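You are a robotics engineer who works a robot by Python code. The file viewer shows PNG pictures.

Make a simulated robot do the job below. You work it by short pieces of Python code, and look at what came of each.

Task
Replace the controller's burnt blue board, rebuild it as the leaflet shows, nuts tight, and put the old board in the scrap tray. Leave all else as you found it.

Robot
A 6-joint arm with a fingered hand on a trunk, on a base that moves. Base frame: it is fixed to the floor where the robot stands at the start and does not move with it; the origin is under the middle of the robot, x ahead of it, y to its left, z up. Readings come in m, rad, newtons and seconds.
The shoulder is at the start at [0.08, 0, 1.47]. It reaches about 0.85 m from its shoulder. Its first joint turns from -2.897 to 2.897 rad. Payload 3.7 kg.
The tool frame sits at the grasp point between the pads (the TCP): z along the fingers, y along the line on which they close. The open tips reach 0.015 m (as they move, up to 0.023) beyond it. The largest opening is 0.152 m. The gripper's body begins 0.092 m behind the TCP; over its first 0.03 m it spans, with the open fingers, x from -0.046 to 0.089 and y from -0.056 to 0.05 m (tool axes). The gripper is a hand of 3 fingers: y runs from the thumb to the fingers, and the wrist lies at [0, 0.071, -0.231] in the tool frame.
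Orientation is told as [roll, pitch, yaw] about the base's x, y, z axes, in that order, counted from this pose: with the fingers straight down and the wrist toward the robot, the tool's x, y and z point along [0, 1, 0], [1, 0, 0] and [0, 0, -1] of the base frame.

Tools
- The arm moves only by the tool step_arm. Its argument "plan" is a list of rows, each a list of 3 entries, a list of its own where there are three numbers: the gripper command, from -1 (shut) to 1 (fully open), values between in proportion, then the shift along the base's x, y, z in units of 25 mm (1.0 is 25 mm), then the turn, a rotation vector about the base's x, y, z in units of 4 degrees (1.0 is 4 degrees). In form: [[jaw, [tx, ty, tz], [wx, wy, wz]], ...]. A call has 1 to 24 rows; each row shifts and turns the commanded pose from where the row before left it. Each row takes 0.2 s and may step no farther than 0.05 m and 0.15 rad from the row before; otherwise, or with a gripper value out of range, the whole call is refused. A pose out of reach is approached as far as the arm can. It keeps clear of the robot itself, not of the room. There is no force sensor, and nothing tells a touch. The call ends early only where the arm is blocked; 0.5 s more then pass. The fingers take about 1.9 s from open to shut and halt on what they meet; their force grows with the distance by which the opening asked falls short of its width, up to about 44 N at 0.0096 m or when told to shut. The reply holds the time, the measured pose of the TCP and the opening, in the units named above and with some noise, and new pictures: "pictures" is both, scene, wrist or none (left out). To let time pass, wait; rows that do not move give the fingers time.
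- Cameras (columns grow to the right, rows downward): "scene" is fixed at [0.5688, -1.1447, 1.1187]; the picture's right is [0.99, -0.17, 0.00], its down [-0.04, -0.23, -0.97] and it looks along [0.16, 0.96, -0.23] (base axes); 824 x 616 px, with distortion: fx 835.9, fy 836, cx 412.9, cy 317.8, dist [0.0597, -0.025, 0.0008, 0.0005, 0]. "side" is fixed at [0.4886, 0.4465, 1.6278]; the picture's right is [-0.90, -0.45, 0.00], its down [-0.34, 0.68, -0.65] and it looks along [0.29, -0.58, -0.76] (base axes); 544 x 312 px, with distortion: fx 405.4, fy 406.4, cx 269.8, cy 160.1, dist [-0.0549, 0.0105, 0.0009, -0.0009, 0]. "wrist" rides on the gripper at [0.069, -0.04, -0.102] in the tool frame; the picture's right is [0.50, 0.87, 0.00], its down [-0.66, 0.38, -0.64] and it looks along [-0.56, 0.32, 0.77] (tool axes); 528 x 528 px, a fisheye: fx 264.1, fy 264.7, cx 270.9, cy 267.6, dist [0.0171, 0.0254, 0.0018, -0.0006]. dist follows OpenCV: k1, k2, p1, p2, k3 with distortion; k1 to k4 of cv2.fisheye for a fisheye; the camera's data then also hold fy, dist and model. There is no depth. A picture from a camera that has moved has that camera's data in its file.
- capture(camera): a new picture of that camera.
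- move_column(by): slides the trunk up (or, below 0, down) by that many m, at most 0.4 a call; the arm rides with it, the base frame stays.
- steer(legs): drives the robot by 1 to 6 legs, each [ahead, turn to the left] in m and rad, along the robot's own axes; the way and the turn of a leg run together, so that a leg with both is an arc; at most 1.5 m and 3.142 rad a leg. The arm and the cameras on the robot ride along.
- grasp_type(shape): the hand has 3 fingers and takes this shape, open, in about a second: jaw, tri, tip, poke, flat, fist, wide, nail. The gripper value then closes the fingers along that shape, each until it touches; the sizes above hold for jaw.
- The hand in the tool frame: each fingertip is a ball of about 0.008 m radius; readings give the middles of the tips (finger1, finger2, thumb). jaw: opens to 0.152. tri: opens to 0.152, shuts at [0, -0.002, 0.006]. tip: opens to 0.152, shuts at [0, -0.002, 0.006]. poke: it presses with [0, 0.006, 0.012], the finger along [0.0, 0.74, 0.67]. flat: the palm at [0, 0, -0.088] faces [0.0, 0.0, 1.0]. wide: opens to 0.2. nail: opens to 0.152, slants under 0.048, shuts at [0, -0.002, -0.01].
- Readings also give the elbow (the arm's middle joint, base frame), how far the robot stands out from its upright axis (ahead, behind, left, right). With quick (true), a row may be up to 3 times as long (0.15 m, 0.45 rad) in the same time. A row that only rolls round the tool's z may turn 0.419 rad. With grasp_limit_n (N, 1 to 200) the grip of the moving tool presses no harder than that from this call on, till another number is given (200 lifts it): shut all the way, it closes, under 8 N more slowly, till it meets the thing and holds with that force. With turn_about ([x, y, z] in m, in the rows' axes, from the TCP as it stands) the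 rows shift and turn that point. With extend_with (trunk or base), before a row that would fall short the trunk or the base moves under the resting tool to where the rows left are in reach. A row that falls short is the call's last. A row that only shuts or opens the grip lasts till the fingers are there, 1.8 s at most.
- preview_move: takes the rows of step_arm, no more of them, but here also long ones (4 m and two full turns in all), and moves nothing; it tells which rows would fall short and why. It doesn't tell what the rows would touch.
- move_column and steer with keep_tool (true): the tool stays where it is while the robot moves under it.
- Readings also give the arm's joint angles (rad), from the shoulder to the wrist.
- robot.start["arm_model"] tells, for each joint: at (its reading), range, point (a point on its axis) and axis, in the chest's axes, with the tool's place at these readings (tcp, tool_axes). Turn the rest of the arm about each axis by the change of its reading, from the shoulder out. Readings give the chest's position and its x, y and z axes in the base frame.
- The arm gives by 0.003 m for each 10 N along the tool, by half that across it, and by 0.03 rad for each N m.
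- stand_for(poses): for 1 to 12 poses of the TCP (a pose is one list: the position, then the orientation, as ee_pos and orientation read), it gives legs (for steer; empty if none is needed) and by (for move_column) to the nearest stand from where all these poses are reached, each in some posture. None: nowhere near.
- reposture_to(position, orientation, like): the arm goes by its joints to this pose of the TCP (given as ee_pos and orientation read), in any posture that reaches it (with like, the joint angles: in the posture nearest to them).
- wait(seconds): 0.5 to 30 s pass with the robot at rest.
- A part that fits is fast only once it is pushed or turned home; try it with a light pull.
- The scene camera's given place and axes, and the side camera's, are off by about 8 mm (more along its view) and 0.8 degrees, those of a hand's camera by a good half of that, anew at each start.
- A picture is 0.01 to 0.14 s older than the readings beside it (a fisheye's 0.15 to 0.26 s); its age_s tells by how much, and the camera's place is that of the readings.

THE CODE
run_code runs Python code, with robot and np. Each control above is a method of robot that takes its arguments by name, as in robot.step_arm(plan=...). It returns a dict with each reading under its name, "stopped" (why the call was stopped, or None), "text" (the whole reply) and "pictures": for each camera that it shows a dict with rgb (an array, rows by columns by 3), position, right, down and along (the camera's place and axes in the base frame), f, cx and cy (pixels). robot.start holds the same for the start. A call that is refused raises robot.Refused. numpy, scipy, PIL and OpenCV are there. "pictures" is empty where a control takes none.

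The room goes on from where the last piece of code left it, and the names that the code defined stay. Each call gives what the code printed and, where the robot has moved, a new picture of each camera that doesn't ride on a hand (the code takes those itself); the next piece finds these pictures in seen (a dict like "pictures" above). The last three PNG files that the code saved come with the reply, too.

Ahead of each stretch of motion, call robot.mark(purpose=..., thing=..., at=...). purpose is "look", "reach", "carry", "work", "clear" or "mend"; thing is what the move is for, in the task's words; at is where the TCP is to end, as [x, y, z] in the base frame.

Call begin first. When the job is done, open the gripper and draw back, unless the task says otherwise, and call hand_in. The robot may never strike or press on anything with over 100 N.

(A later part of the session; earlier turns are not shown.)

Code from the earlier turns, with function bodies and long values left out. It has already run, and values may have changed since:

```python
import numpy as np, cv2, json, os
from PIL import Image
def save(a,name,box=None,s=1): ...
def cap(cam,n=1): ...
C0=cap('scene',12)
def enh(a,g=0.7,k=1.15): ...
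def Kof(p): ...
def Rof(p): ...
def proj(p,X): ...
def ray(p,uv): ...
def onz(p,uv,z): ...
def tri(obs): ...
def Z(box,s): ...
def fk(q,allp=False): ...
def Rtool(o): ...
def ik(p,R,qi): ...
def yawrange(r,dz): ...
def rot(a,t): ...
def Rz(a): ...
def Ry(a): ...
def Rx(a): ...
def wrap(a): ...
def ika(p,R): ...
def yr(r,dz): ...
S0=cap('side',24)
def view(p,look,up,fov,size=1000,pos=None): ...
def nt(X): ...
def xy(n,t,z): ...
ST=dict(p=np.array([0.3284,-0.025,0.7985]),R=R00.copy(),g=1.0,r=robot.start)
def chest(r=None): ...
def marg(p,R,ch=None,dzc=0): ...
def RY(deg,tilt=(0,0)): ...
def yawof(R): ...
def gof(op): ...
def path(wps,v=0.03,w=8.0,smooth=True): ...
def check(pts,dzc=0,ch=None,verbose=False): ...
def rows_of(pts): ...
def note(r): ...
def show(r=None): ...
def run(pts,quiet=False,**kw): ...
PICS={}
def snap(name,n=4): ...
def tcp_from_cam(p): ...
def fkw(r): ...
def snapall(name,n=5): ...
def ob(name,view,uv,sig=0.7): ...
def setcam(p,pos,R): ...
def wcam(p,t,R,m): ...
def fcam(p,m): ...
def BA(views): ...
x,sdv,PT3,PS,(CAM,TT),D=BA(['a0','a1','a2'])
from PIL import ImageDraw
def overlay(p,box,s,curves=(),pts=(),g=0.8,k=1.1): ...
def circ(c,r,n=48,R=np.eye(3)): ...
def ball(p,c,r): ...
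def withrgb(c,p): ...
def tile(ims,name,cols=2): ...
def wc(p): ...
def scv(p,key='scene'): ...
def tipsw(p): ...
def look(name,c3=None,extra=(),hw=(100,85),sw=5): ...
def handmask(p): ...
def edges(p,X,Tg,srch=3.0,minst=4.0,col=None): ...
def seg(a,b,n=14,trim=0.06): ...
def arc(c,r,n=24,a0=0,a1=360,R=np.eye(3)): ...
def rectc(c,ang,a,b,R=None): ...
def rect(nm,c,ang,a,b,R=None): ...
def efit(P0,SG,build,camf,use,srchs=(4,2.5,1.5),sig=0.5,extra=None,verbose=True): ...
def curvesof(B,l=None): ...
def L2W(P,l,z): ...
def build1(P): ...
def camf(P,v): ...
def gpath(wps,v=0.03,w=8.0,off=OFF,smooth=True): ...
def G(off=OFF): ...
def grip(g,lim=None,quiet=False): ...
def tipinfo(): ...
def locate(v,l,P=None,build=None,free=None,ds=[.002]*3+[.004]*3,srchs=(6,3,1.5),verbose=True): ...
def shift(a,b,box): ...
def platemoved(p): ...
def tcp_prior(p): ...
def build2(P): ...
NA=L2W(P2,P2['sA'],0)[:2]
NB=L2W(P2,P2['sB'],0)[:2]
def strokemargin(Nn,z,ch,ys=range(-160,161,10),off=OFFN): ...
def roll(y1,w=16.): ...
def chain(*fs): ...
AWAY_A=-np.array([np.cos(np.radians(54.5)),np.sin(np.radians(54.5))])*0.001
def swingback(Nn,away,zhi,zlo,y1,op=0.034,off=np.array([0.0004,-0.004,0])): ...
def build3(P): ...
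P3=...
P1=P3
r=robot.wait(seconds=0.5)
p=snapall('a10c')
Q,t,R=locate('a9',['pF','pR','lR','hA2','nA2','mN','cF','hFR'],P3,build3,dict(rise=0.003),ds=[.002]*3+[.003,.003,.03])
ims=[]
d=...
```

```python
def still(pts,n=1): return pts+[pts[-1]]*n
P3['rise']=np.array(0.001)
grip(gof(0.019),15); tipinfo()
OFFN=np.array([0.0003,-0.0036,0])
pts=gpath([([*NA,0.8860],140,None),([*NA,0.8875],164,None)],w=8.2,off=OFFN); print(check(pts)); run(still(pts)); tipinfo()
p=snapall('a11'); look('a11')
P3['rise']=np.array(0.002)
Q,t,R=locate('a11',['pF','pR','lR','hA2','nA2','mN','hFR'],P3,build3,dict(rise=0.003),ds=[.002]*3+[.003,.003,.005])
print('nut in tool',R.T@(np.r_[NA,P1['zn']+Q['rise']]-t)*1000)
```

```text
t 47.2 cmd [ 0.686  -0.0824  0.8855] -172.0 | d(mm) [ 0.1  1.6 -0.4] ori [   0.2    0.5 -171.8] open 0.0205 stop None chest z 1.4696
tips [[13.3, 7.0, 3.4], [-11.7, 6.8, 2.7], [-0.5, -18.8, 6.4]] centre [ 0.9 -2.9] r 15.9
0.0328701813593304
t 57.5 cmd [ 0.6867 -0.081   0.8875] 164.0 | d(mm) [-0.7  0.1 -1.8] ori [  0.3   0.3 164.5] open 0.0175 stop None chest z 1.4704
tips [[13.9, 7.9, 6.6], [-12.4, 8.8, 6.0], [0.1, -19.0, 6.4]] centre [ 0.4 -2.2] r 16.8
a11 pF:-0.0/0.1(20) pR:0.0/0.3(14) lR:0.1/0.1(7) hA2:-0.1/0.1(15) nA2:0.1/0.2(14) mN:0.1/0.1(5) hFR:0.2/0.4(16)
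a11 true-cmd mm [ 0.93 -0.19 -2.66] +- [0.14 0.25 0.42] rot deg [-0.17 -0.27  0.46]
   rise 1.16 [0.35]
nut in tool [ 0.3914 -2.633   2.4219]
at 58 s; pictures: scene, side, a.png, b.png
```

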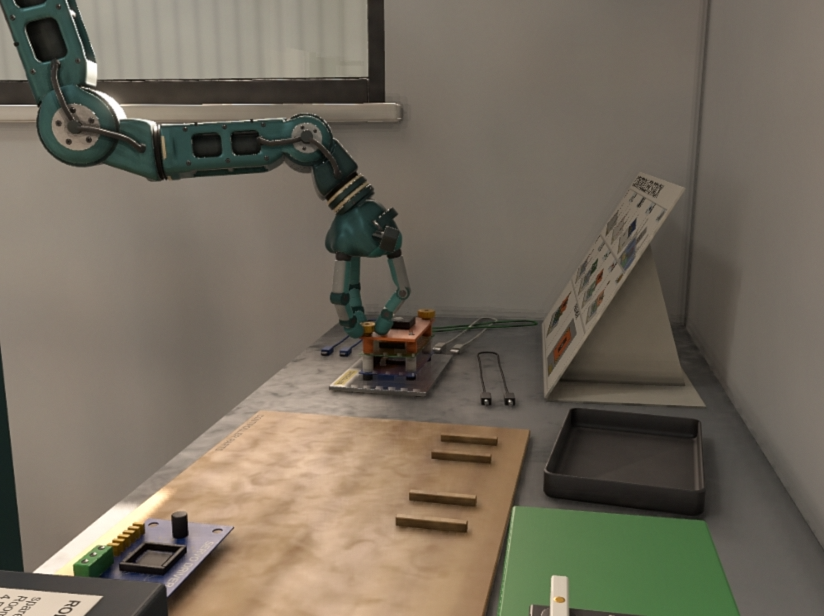

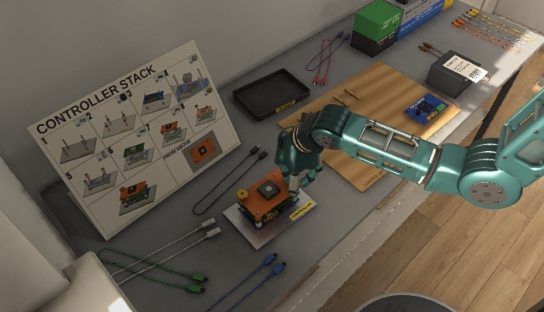

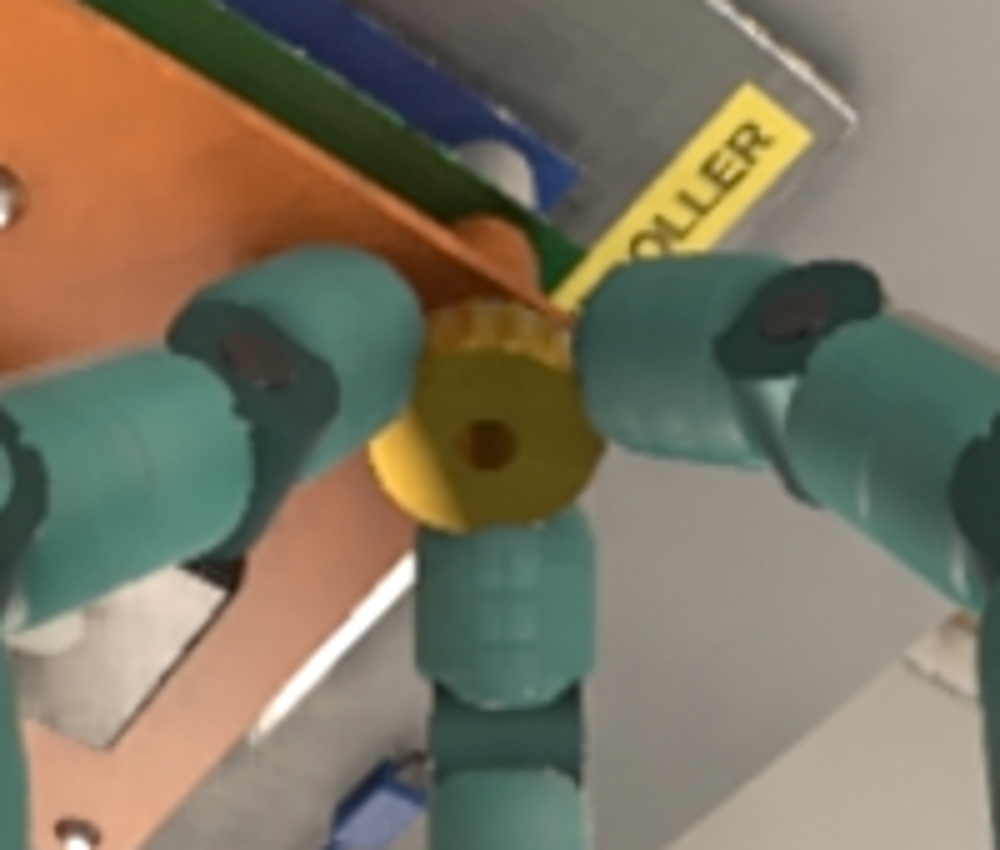

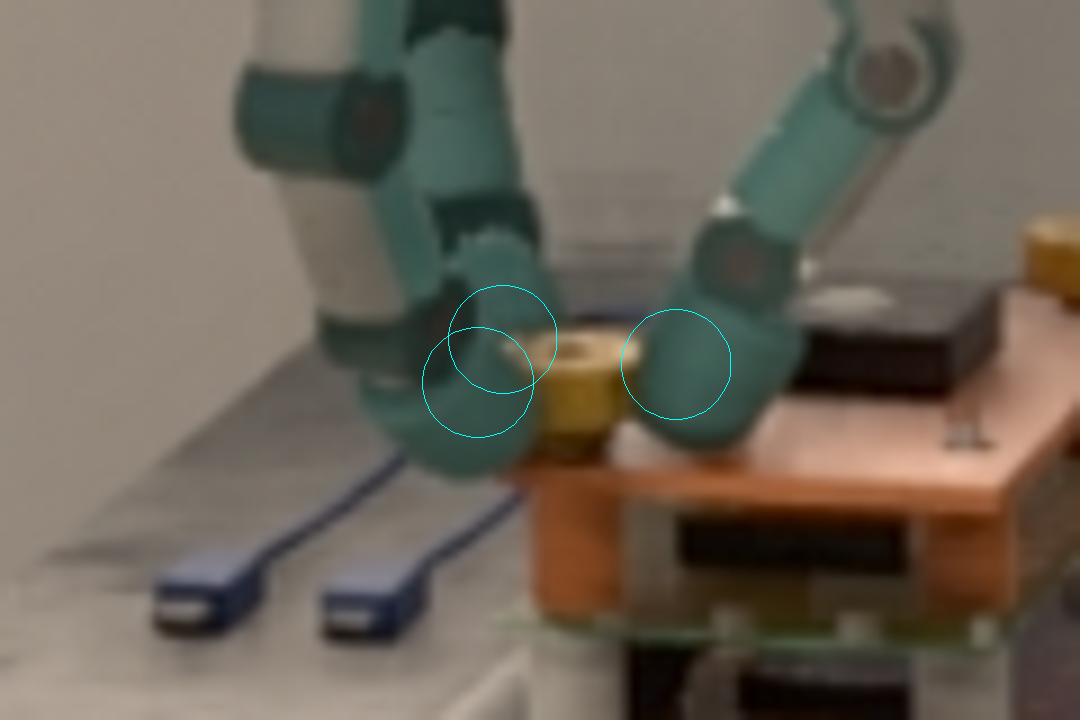

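```python
def nutedge(sc,cols,y0,y1):
    g=sc['rgb'][:,:,:].astype(float)[y0:y1,cols[0]:cols[1]].mean(1); g=g[:,2]+0.5*g[:,1]
    d=-(g[1:]-g[:-1]); j=d.argmax(); w=np.maximum(d[max(j-1,0):j+2],0); return y0+0.5+np.sum(w*np.arange(max(j-1,0),max(j-1,0)+len(w)))/w.sum()
eA0=nutedge(C0,(367,371),316,332)
def riseA(v): return round((eA0-nutedge(PICS[v]['scene'],(367,371),316,332))*1.31,2)
print([(v,riseA(v)) for v in ('a6','a7','a9','a10c','a11')])
OFFN=np.array([0.0003,-0.0028,0])
def cycleA(name,z):
    swingback(NA,AWAY_A,0.8905,z,-172,off=OFFN)
    grip(gof(0.019),15,quiet=True)
    pts=gpath([([*NA,z+0.0007],140,None),([*NA,z+0.0025],164,None)],w=8.2,off=OFFN); run(still(pts)); tipinfo()
    p=snapall(name); look(name); P3['rise']=np.array(riseA(name)/1000)
    Q,t,R=locate(name,['pF','pR','lR','hA2','nA2','mN','hFR'],P3,build3,dict(rise=0.002),ds=[.002]*3+[.003,.003,.005])
    print('scene rise',riseA(name),'nut in tool',R.T@(np.r_[NA,P1['zn']+Q['rise']]-t)*1000)
cycleA('a12',0.8862)
```

```text
[('a6', np.float64(0.35)), ('a7', np.float64(0.38)), ('a9', np.float64(1.27)), ('a10c', np.float64(1.25)), ('a11', np.float64(1.73))]
24 -0.02
t 64.5 cmd [ 0.6872 -0.0823  0.8862] -172.0 | d(mm) [-0.3  0.  -2.2] ori [   0.1    0.3 -171.7] open 0.034 stop None chest z 1.4705
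t 75.2 cmd [ 0.6875 -0.0812  0.8887] 164.0 | d(mm) [ 3.  -0.3 -4.5] ori [  0.6   0.4 164.6] open 0.0214 stop None chest z 1.4694
tips [[12.1, 7.3, 3.9], [-11.8, 6.5, 3.6], [-0.3, -16.2, 4.6]] centre [ 0.4 -1.6] r 14.7
a12 pF:0.0/0.1(20) pR:0.0/0.2(14) lR:0.1/0.1(7) hA2:-0.0/0.2(16) nA2:0.0/0.1(10) mN:0.1/0.1(5) hFR:0.1/0.3(16)
a12 true-cmd mm [ 0.9  -0.48 -3.75] +- [0.14 0.25 0.43] rot deg [-0.39 -0.26  0.45]
   rise 2.08 [0.34]
scene rise 2.88 nut in tool [ 0.0923 -1.7885  1.6162]
at 75 s; pictures: scene, side, a.png, b.png
```

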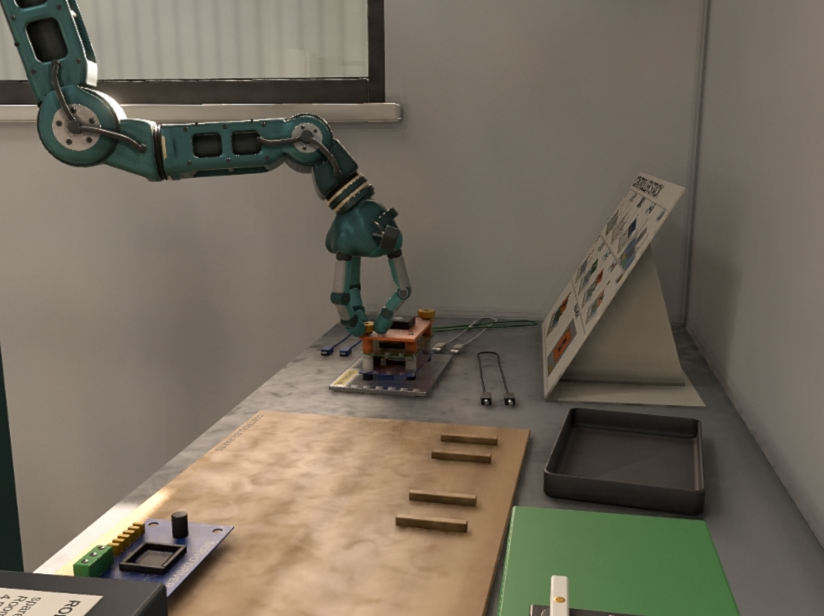

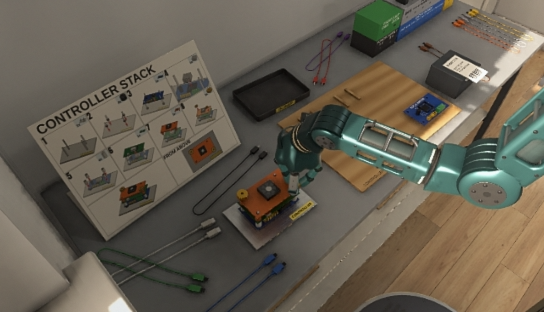

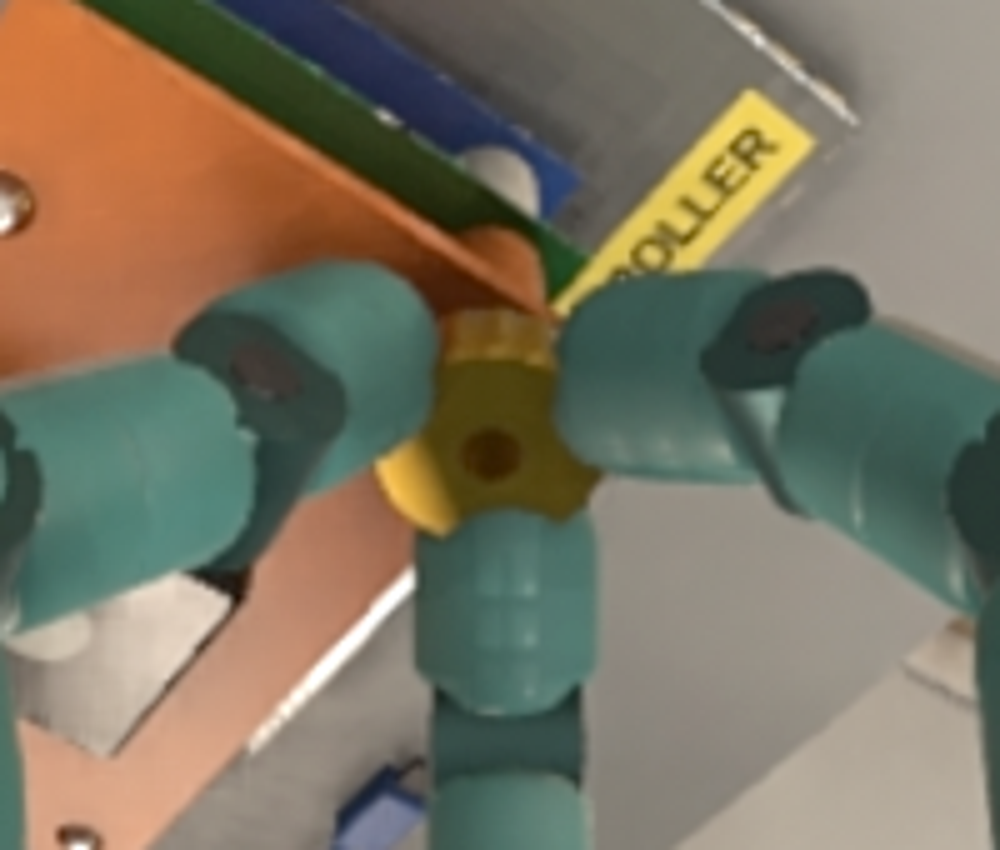

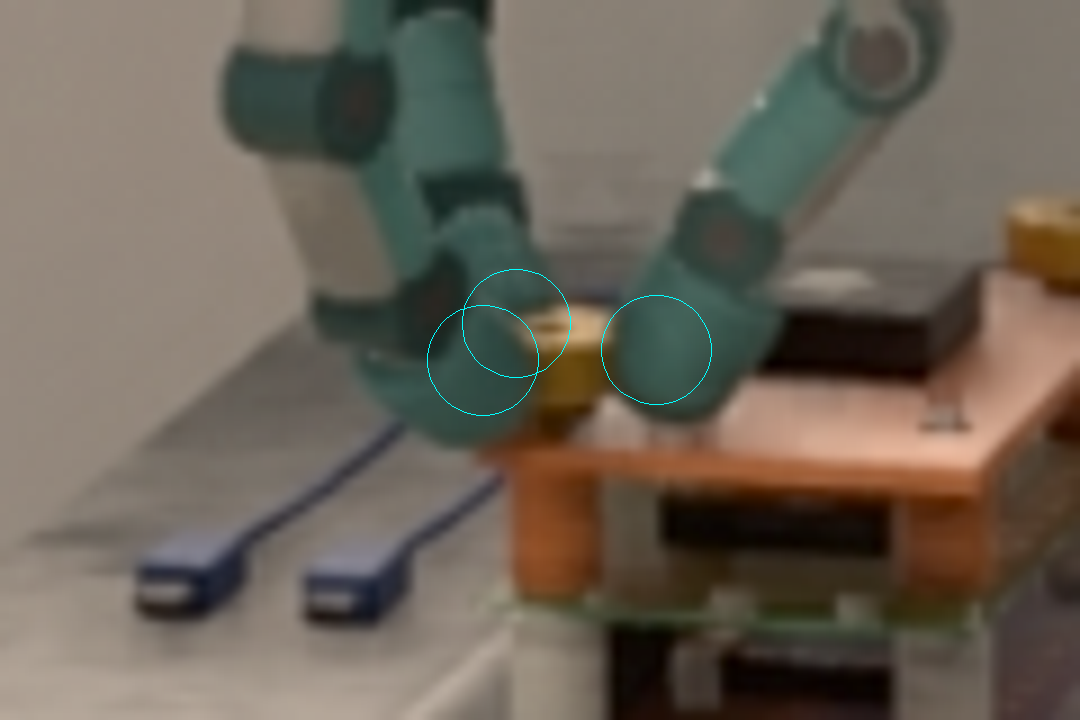

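```python
KEY='fingertips at the last pose, as now bent (base frame)'
def cmdtips(n=6):
    out=[]
    for i in range(n):
        d=((i+.5)/n-.5)*0.001
        out.append(np.array(robot.preview_move(plan=[[ST['g'],[d/0.025]*3,[0,0,0]]])[KEY])-d)
    return np.mean(out,0)
ct=cmdtips(); f=np.array(ST['r']['fingertips']); print((ct-(ST['p']+f@RY(ST['yaw']).T))*1000)
print((ct-(t0_:=PICS['a12']['pose'][0])-f@PICS['a12']['pose'][1].T)*1000)
print(ST['r']['text'])
```

```text
[[-0.0989 -0.6996 -2.8   ]
 [-0.9556 -0.2866 -3.2667]
 [ 0.2269 -0.8084 -3.1   ]]
[[-1.096  -0.1108  0.9272]
 [-1.7716  0.2432  0.5829]
 [-0.7294 -0.4206  0.549 ]]
clock: 75.2
ee_pos: [0.6905, -0.0815, 0.8842]
orientation: [0.01, 0.007, 2.872]
opening: 0.0214
shape: jaw
fingertips: [[0.0121, 0.0073, 0.0039], [-0.0118, 0.0065, 0.0036], [-0.0003, -0.0162, 0.0046]]
joint angles: [-0.367, 0.108, 0.0, 1.524, -0.227, -0.958, -2.805]
elbow: [0.3572, -0.0614, 1.1352]
joints allow a turn about the tool's z of: [5.934, 0.0]
trunk travel left (down, up): [-0.83, 0.01]
robot x, y, heading: [0.2052, -0.0337, -0.359]
stands out: [0.532, 0.268, 0.304, 0.304]
chest position: [0.2082, -0.0326, 1.4694]
chest axes: [[0.9354, -0.3535, -0.0007], [0.3535, 0.9354, -0.0002], [0.0007, 0.0, 1.0]]
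at 75 s; pictures: scene, side
```

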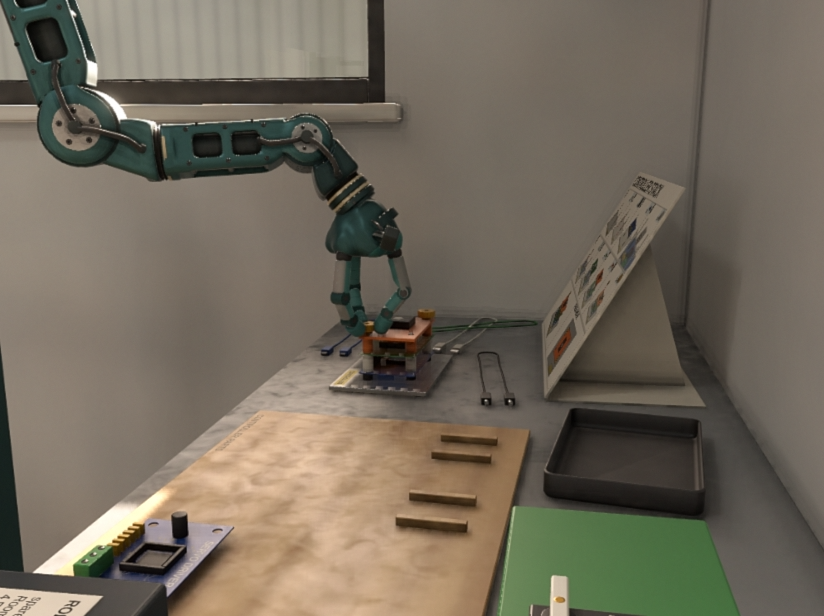

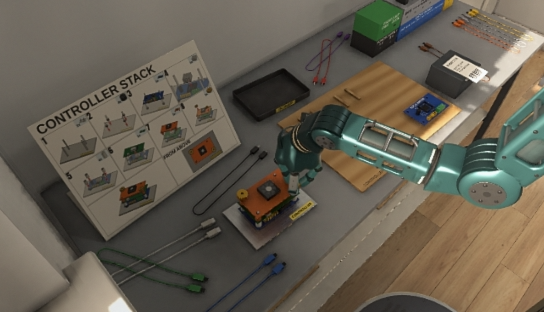

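```python
def cmderr():
    ct=cmdtips(); f=np.array(ST['r']['fingertips']); return (ct-(ST['p']+f@RY(ST['yaw']).T)).mean(0)
ST['p']=ST['p']+cmderr()
run(still(path([(ST['p']+[0,0,0.002],None,None)]),2)); tipinfo(); print('cmd err',cmderr()*1000)
name='a13'; p=snapall(name); P3['rise']=np.array(riseA(name)/1000)
Q,t,R=locate(name,['pF','pR','lR','hA2','nA2','mN','hFR'],P3,build3,dict(rise=0.002),ds=[.002]*3+[.003,.003,.005])
print('scene rise',riseA(name),'nut in tool',R.T@(np.r_[NA,P1['zn']+Q['rise']]-t)*1000)
```

```text
t 76.3 cmd [ 0.6872 -0.0818  0.8876] 164.0 | d(mm) [ 0.4 -0.5 -2.3] ori [  0.6   0.3 164.3] open 0.0215 stop None chest z 1.4715
tips [[12.1, 7.3, 3.9], [-11.8, 6.5, 3.6], [-0.1, -18.3, 4.8]] centre [ 0.5 -2.9] r 15.4
cmd err [-0.3212  0.1459  0.0667]
a13 pF:0.0/0.1(20) pR:0.0/0.2(14) lR:0.1/0.1(7) hA2:-0.2/0.3(13) nA2:0.0/0.1(9) mN:0.1/0.1(5) hFR:0.1/0.3(16)
a13 true-cmd mm [ 0.91  0.21 -2.09] +- [0.16 0.25 0.44] rot deg [-0.36 -0.21  0.32]
   rise 2.12 [0.35]
scene rise 2.86 nut in tool [ 0.1048 -2.0752  2.181 ]
at 76 s; pictures: scene, side
```

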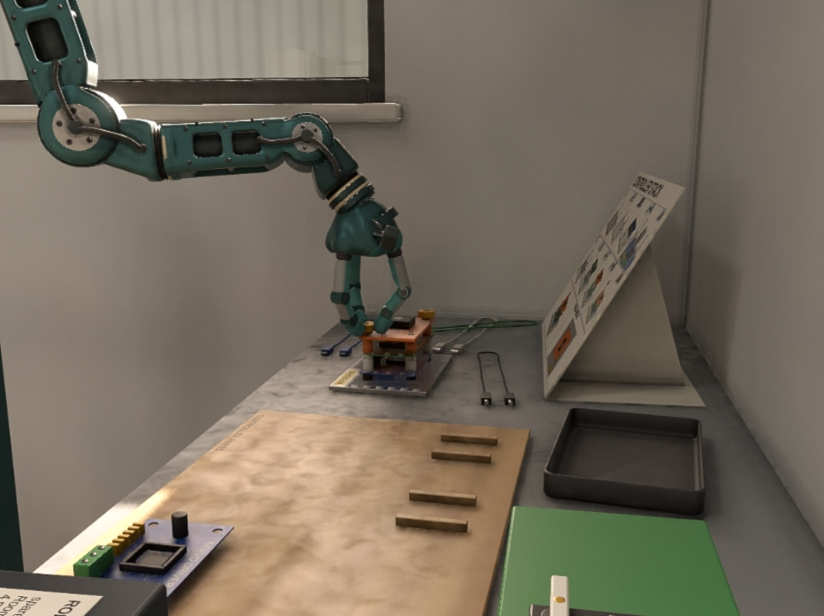

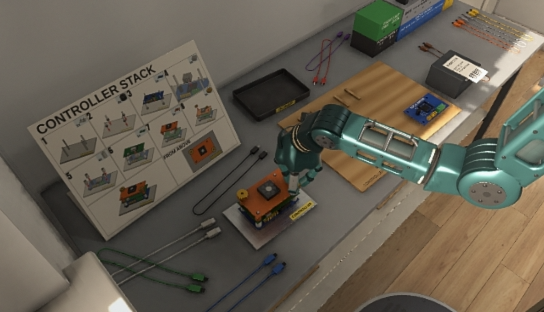

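```python
def sync(tag=''):
    e=cmderr(); 
    if np.linalg.norm(e)>0.0006: ST['p']=ST['p']+e; print('sync',tag,np.round(e*1000,1))
c,Rc=chest()
print([(dz,round(strokemargin(NA,0.8865,(c+[0,0,dz],Rc)),3),round(strokemargin(NA+AWAY_A,0.892,(c+[0,0,dz],Rc),off=np.zeros(3)),3)) for dz in (0,0.003,0.005,0.007)])
grip(gof(0.034),quiet=True); sync('release')
r=robot.move_column(by=0.005); note(r); ST['p']=ST['p']+[0,0,0.005]; sync('column'); show()
def swingback(Nn,away,zhi,zlo,y1,op=0.034,off=OFFN):
    if ST['g']<gof(op)-1e-6: grip(gof(op),quiet=True); sync('release')
    y0=ST['yaw']; sg=np.sign(y1-y0)
    pts=chain(lambda:path([([*(Nn+away),zhi],y0+sg*6,None)]),lambda:roll(y1-sg*6),lambda:gpath([([*Nn,zlo],y1,None)],off=off))
    print(len(pts),round(check(pts),3)); run(pts); sync('swing')
def cycleA(name,z):
    swingback(NA,AWAY_A,0.8915,z,-172,off=OFFN)
    grip(gof(0.019),15,quiet=True); sync('grip')
    pts=gpath([([*NA,z+0.0007],140,None),([*NA,z+0.0027],163,None)],w=8.2,off=OFFN); run(still(pts)); tipinfo(); sync('stroke')
    p=snapall(name); look(name); P3['rise']=np.array(riseA(name)/1000)
    Q,t,R=locate(name,['pF','pR','lR','hA2','nA2','mN','hFR'],P3,build3,dict(rise=0.002),ds=[.002]*3+[.003,.003,.005])
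    print('scene rise',riseA(name),'nut in tool',R.T@(np.r_[NA,P1['zn']+Q['rise']]-t)*1000)
cycleA('a14',0.8865)
```

```text
[(0, np.float64(0.044), np.float64(-0.027)), (0.003, np.float64(0.066), np.float64(-0.008)), (0.005, np.float64(0.058), np.float64(0.005)), (0.007, np.float64(0.046), np.float64(0.019))]
sync column [-0.   0.5  0.6]
t 78.2 cmd [ 0.6872 -0.0812  0.8932] 164.0 | d(mm) [-1.5  0.1  0.7] ori [  0.5   0.2 164.8] open 0.0341 stop None chest z 1.4724
24 -0.019
t 83.5 cmd [ 0.6872 -0.0823  0.8865] -172.0 | d(mm) [-0.   0.4  0.7] ori [   0.2    0.3 -171.6] open 0.0341 stop None chest z 1.4722
t 94.4 cmd [ 0.6875 -0.0811  0.8892] 163.0 | d(mm) [ 1.6 -0.9 -1.8] ori [  0.4   0.3 163.7] open 0.0246 stop None chest z 1.4743
tips [[15.0, 8.0, 5.0], [-14.7, 8.2, 4.2], [-0.2, -18.2, 4.9]] centre [ 0.1 -0.9] r 17.3
sync stroke [-0.3 -0.2 -0.8]
a14 pF:0.0/0.1(20) pR:0.0/0.2(14) lR:0.1/0.1(7) hA2:0.0/0.1(14) nA2:-0.1/0.2(14) mN:0.1/0.1(5) hFR:0.1/0.4(16)
a14 true-cmd mm [ 1.58 -1.   -1.35] +- [0.13 0.25 0.42] rot deg [-0.24 -0.23  0.4 ]
   rise 2.91 [0.35]
scene rise 3.41 nut in tool [-0.5062 -1.1659  2.8941]
at 94 s; pictures: scene, side, a.png, b.png
```

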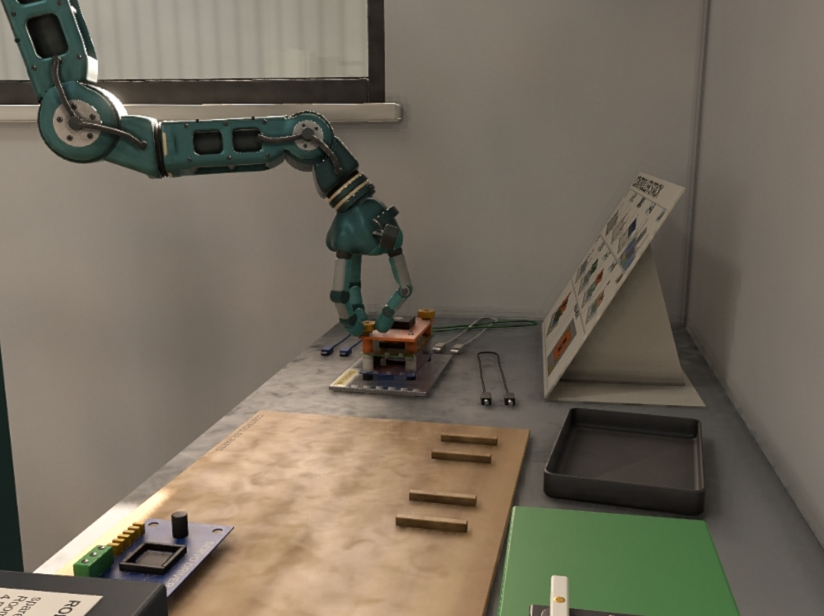

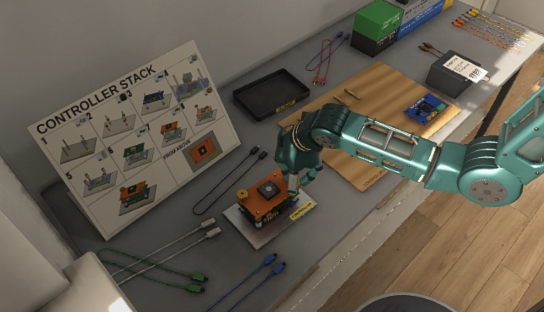

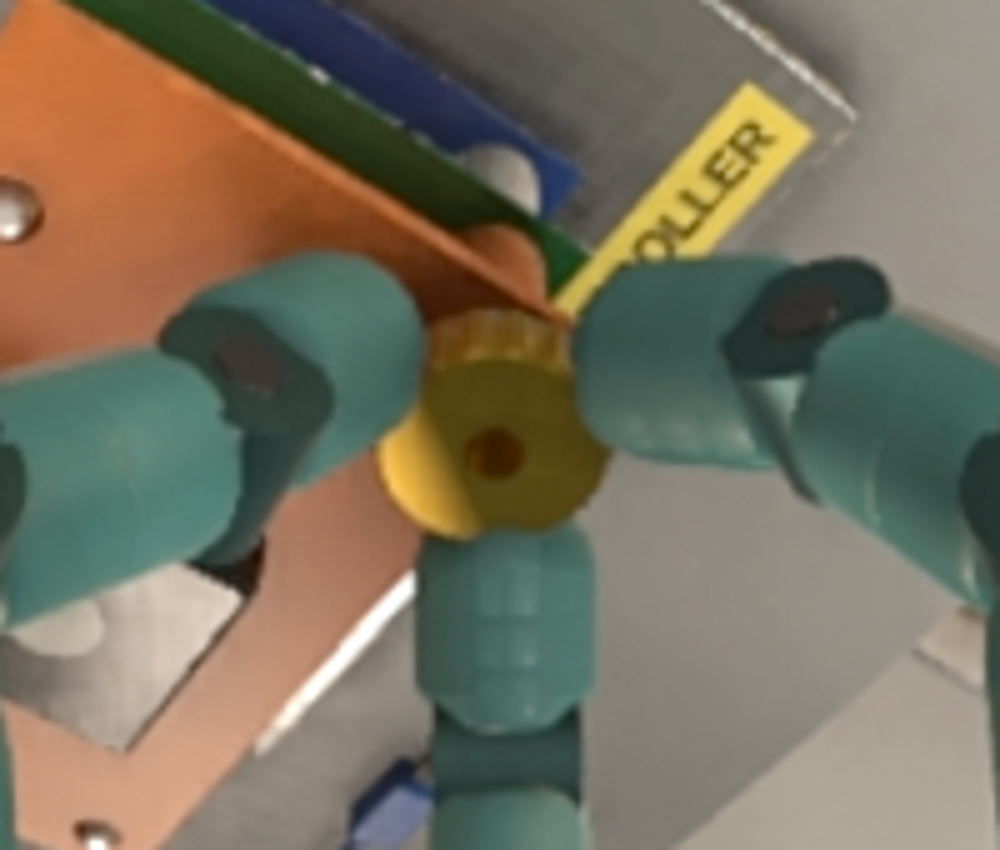

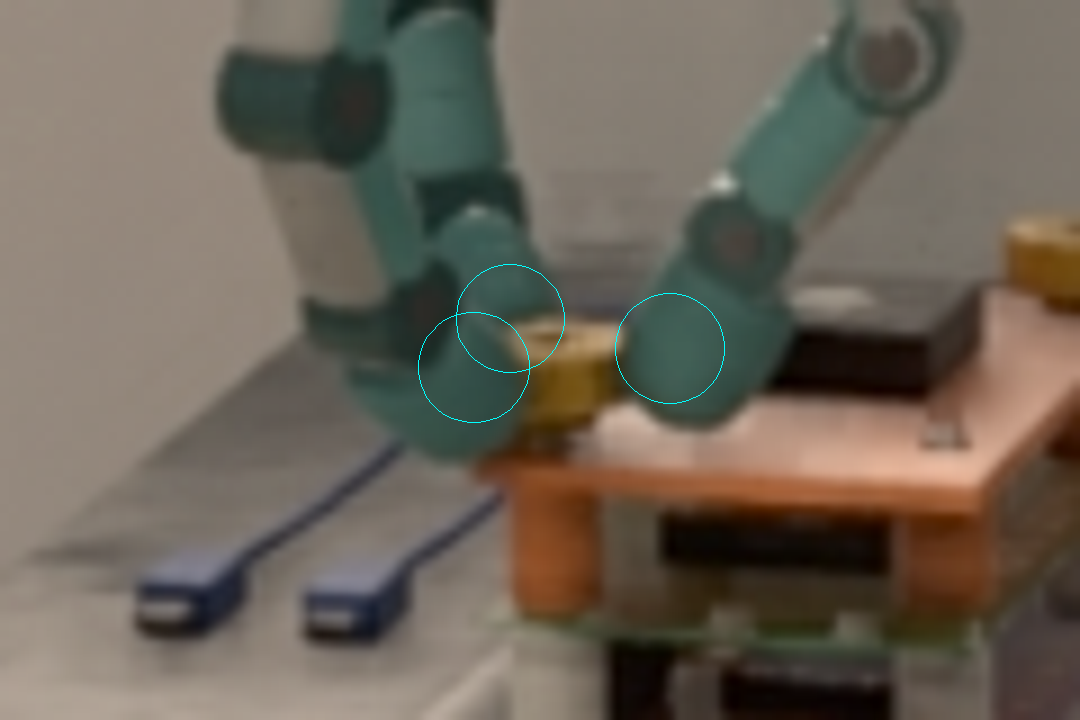

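```python
OFFN=np.array([0.0,-0.0016,0])
cycleA('a15',0.8872)
```

```text
24 -0.005
t 101.2 cmd [ 0.6885 -0.0825  0.8872] -172.0 | d(mm) [-0.6 -0.3  1.7] ori [   0.2    0.2 -171.7] open 0.0349 stop None chest z 1.4738
t 112.8 cmd [ 0.6885 -0.0818  0.8899] 163.0 | d(mm) [-0.4 -0.   0.7] ori [  0.6   0.6 163.6] open 0.0262 stop None chest z 1.4743
tips [[14.9, 9.3, 4.9], [-14.5, 8.7, 4.1], [-0.9, -19.4, 4.9]] centre [ 0.4 -1.4] r 18.0
a15 pF:0.1/0.1(20) pR:-0.1/0.2(14) lR:-0.0/0.0(7) hA2:0.0/0.1(16) nA2:-0.3/0.4(14) mN:0.1/0.1(5) hFR:0.1/0.3(16)
a15 true-cmd mm [ 0.82 -0.11 -0.25] +- [0.13 0.25 0.42] rot deg [-0.49 -0.18  0.61]
   rise 6.36 [0.36]
scene rise 6.5 nut in tool [ 0.1249 -0.773   2.0266]
at 113 s; pictures: scene, side, a.png, b.png
```

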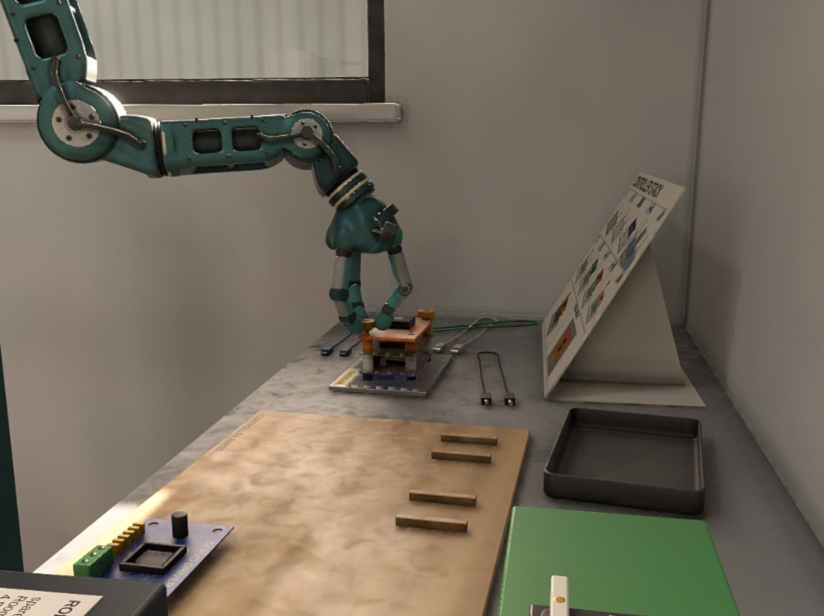

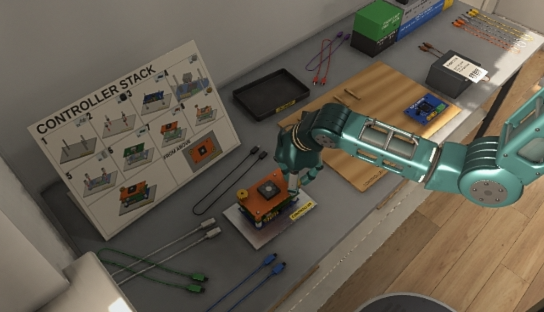

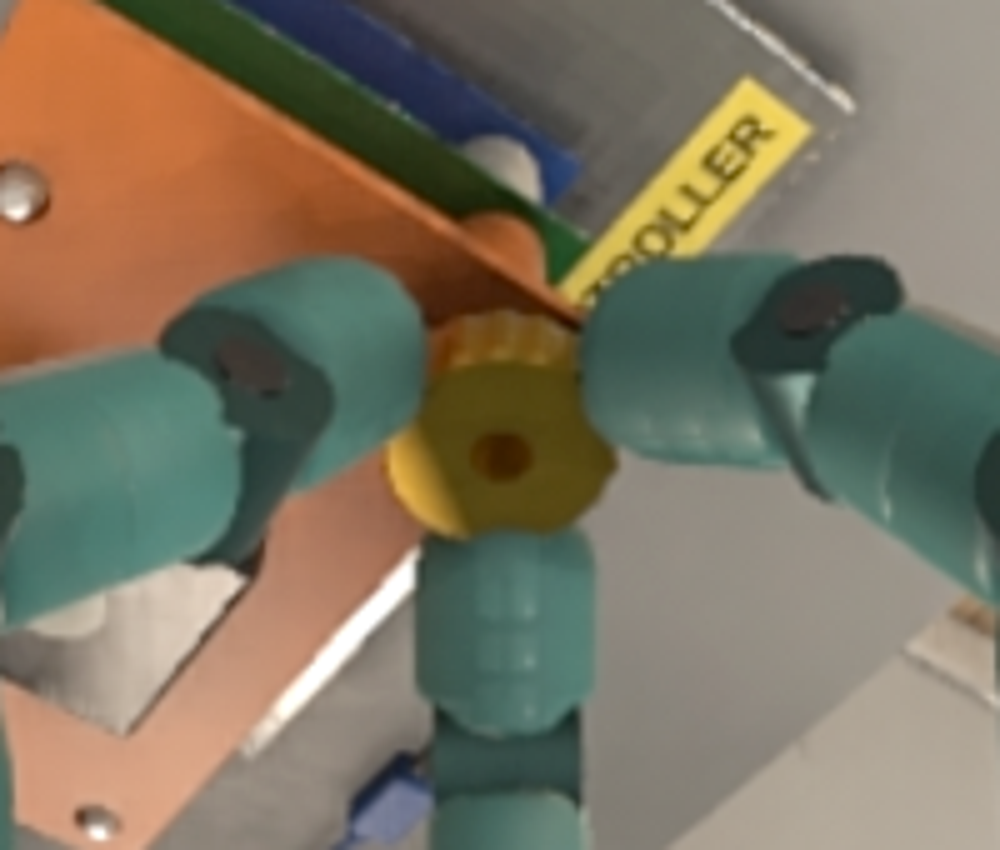

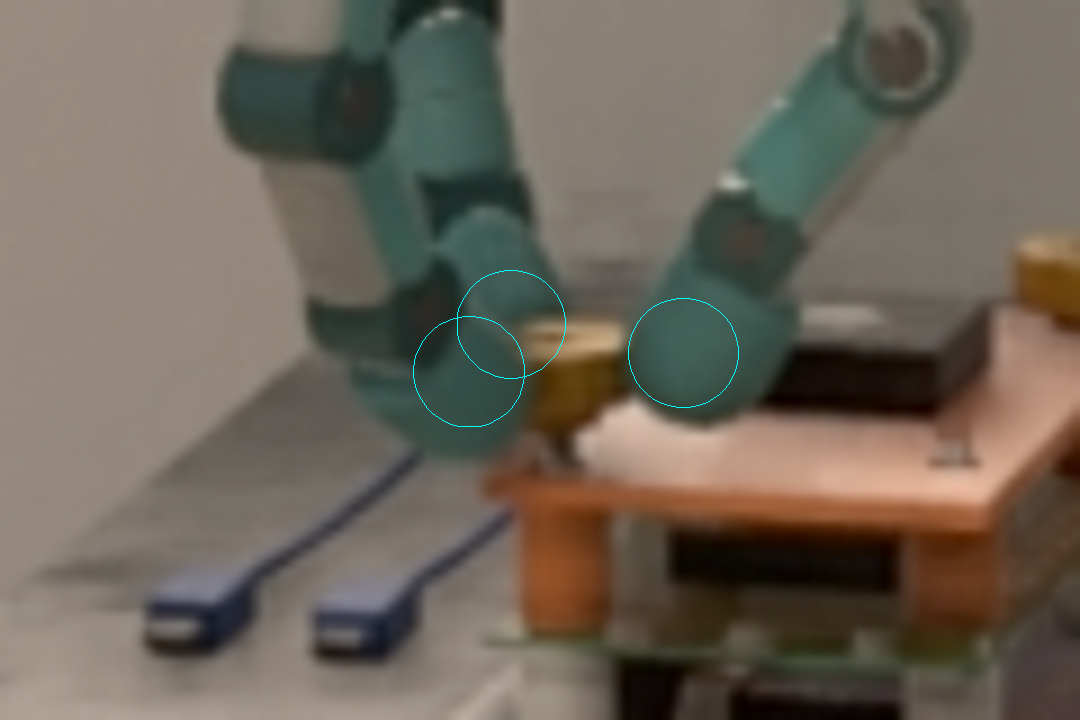

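```python
MAT0=np.array(P3['mat'][:2]); MPHI=float(P3['mphi']); ZM=0.8056
def matp(u,w,z=0): return np.r_[MAT0+(Rz(MPHI)@[u,-w,0])[:2],z]
def tomat(X): a=(np.array(X)-np.r_[MAT0,0])@Rz(MPHI); return a*[1,-1,1]
for k in ('r1n','r1f','r2n','r2f','r4n','r4f','nbFL','hNL','matFL'): print(k,tomat(PT3[k]))
SPOT={'nutA':matp(0.05,0.045),'nutB':matp(0.05,0.11)}
s=SPOT['nutA'][:2]; print(s)
pts=gpath([([*NA,0.902],160,None),([0.672,-0.125,0.902],105,None),([0.645,-0.175,0.868],45,None),([0.615,-0.215,0.852],-20,None),([*s,0.848],-85,None),([*s,0.832],-92,None)],w=12,v=0.015,off=OFFN)
print(len(pts),check(pts,verbose=True))
```

```text
r1n [0.2295 0.0568 0.8144]
r1f [0.2887 0.0546 0.8156]
r2n [0.2295 0.1058 0.814 ]
r2f [0.2882 0.1041 0.8153]
r4n [0.2297 0.2576 0.8156]
r4f [0.2888 0.2526 0.8149]
nbFL [0.1076 0.3068 0.8167]
hNL [0.0421 0.3163 0.8166]
matFL [0.3178 0.0004 0.8069]
[ 0.5794 -0.2461]
[ 0.6885 -0.0817  0.8979] 161 [-0.3687  0.1196  1.5423 -0.2552 -1.0074 -2.7397] 0.262
[ 0.6859 -0.088   0.902 ] 152 [-0.3813  0.1254  1.5505 -0.3679 -1.0745 -2.5513] 0.451
[ 0.6823 -0.0967  0.902 ] 140 [-0.39    0.1389  1.5329 -0.4846 -1.1582 -2.3361] 0.666
[ 0.6787 -0.1056  0.902 ] 128 [-0.3927  0.1592  1.506  -0.5735 -1.2562 -2.1435] 0.751
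[ 0.6751 -0.1144  0.902 ] 117 [-0.3888  0.1852  1.4709 -0.6366 -1.3617 -1.9694] 0.645
[ 0.6716 -0.1233  0.902 ] 105 [-0.3778  0.2155  1.4288 -0.6767 -1.4695 -1.8088] 0.538
[ 0.6667 -0.133   0.8955] 94 [-0.3582  0.2462  1.3602 -0.6963 -1.5565 -1.643 ] 0.451
[ 0.6618 -0.1427  0.8889] 82 [-0.3319  0.2801  1.2854 -0.6946 -1.6385 -1.4812] 0.369
[ 0.6569 -0.1525  0.8823] 70 [-0.2994  0.3162  1.2055 -0.6731 -1.7125 -1.3206] 0.295
[ 0.652  -0.1623  0.8757] 59 [-0.2615  0.3541  1.1208 -0.6331 -1.7756 -1.1591] 0.232
[ 0.647  -0.1722  0.8691] 47 [-0.2188  0.3932  1.0318 -0.5764 -1.8253 -0.9956] 0.182
[ 0.6419 -0.18    0.8656] 35 [-0.1768  0.4269  0.9618 -0.5054 -1.8761 -0.8345] 0.131
[ 0.6366 -0.1874  0.8628] 24 [-0.1321  0.4565  0.8996 -0.4222 -1.9166 -0.6727] 0.091
[ 0.6314 -0.1949  0.8599] 12 [-0.0844  0.4819  0.8435 -0.3296 -1.9436 -0.5105] 0.063
[ 0.626  -0.2024  0.857 ] 0 [-0.0343  0.5017  0.7964 -0.2304 -1.9583 -0.3494] 0.049
[ 0.6206 -0.2099  0.8542] -11 [ 0.0175  0.5144  0.7614 -0.1277 -1.9623 -0.1909] 0.045
[ 0.6149 -0.217   0.8518] -23 [ 0.07    0.5155  0.7497 -0.0234 -1.9626 -0.0349] 0.045
[ 0.6084 -0.2228  0.8511] -34 [ 0.1214  0.497   0.7803  0.0822 -1.9705  0.1223] 0.037
[ 0.6019 -0.2286  0.8504] -46 [ 0.1732  0.4705  0.8247  0.1864 -1.9687  0.281 ] 0.038
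[ 0.5952 -0.2344  0.8497] -58 [ 0.2248  0.4376  0.8791  0.287  -1.9554  0.4402] 0.052
[ 0.5886 -0.2401  0.849 ] -69 [ 0.2754  0.3998  0.9403  0.3812 -1.9289  0.5983] 0.078
[ 0.5819 -0.2457  0.8483] -81 [ 0.3244  0.3583  1.0055  0.4663 -1.8886  0.7538] 0.119
[ 0.5795 -0.2477  0.8385] -89 [ 0.3502  0.3418  0.9927  0.5171 -1.8087  0.8444] 0.198
[ 0.5794 -0.2477  0.832 ] -92 [ 0.3561  0.3414  0.9667  0.5332 -1.7645  0.8686] 0.243
24 0.03663662147095814
at 113 s; pictures: none, as the robot has not moved
```

```python
robot.mark(purpose='carry',thing='near nut, to the parts mat',at=[*s,0.822])
pts=[pts[0]]+pts[1:-2]+[pts[-2]]
pts[-1]=(np.r_[pts[-1][0][:2],0.836],pts[-1][1],pts[-1][2])
run(still(pts),quick=True); sync('carry'); tipinfo()
p=snapall('m1'); look('m1')
def matrect(P): 
    return {'mN':seg(P['mat'],P['mat']+Rz(P['mphi'])@[0,-0.25,0],20,0.03),'mL':seg(P['mat'],P['mat']+Rz(P['mphi'])@[0.3,0,0],20,0.03)}
overlay(wc('m1'),(0,0,528,400),3,curvesof(matrect(P3))+curvesof(build3(P3))).save('c.png')
```

```text
t 118.1 cmd [ 0.5795 -0.2477  0.836 ] -89.1 | d(mm) [-0.2  0.4  0.2] ori [  0.2   0.5 -88.7] open 0.0266 stop None chest z 1.4743
sync carry [-0.4 -0.  -0.5]
tips [[15.8, 9.2, 3.8], [-14.5, 8.7, 4.1], [0.2, -17.9, 5.3]] centre [ 0.8 -0.2] r 17.7
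at 118 s; pictures: scene, side, a.png, b.png, c.png
```

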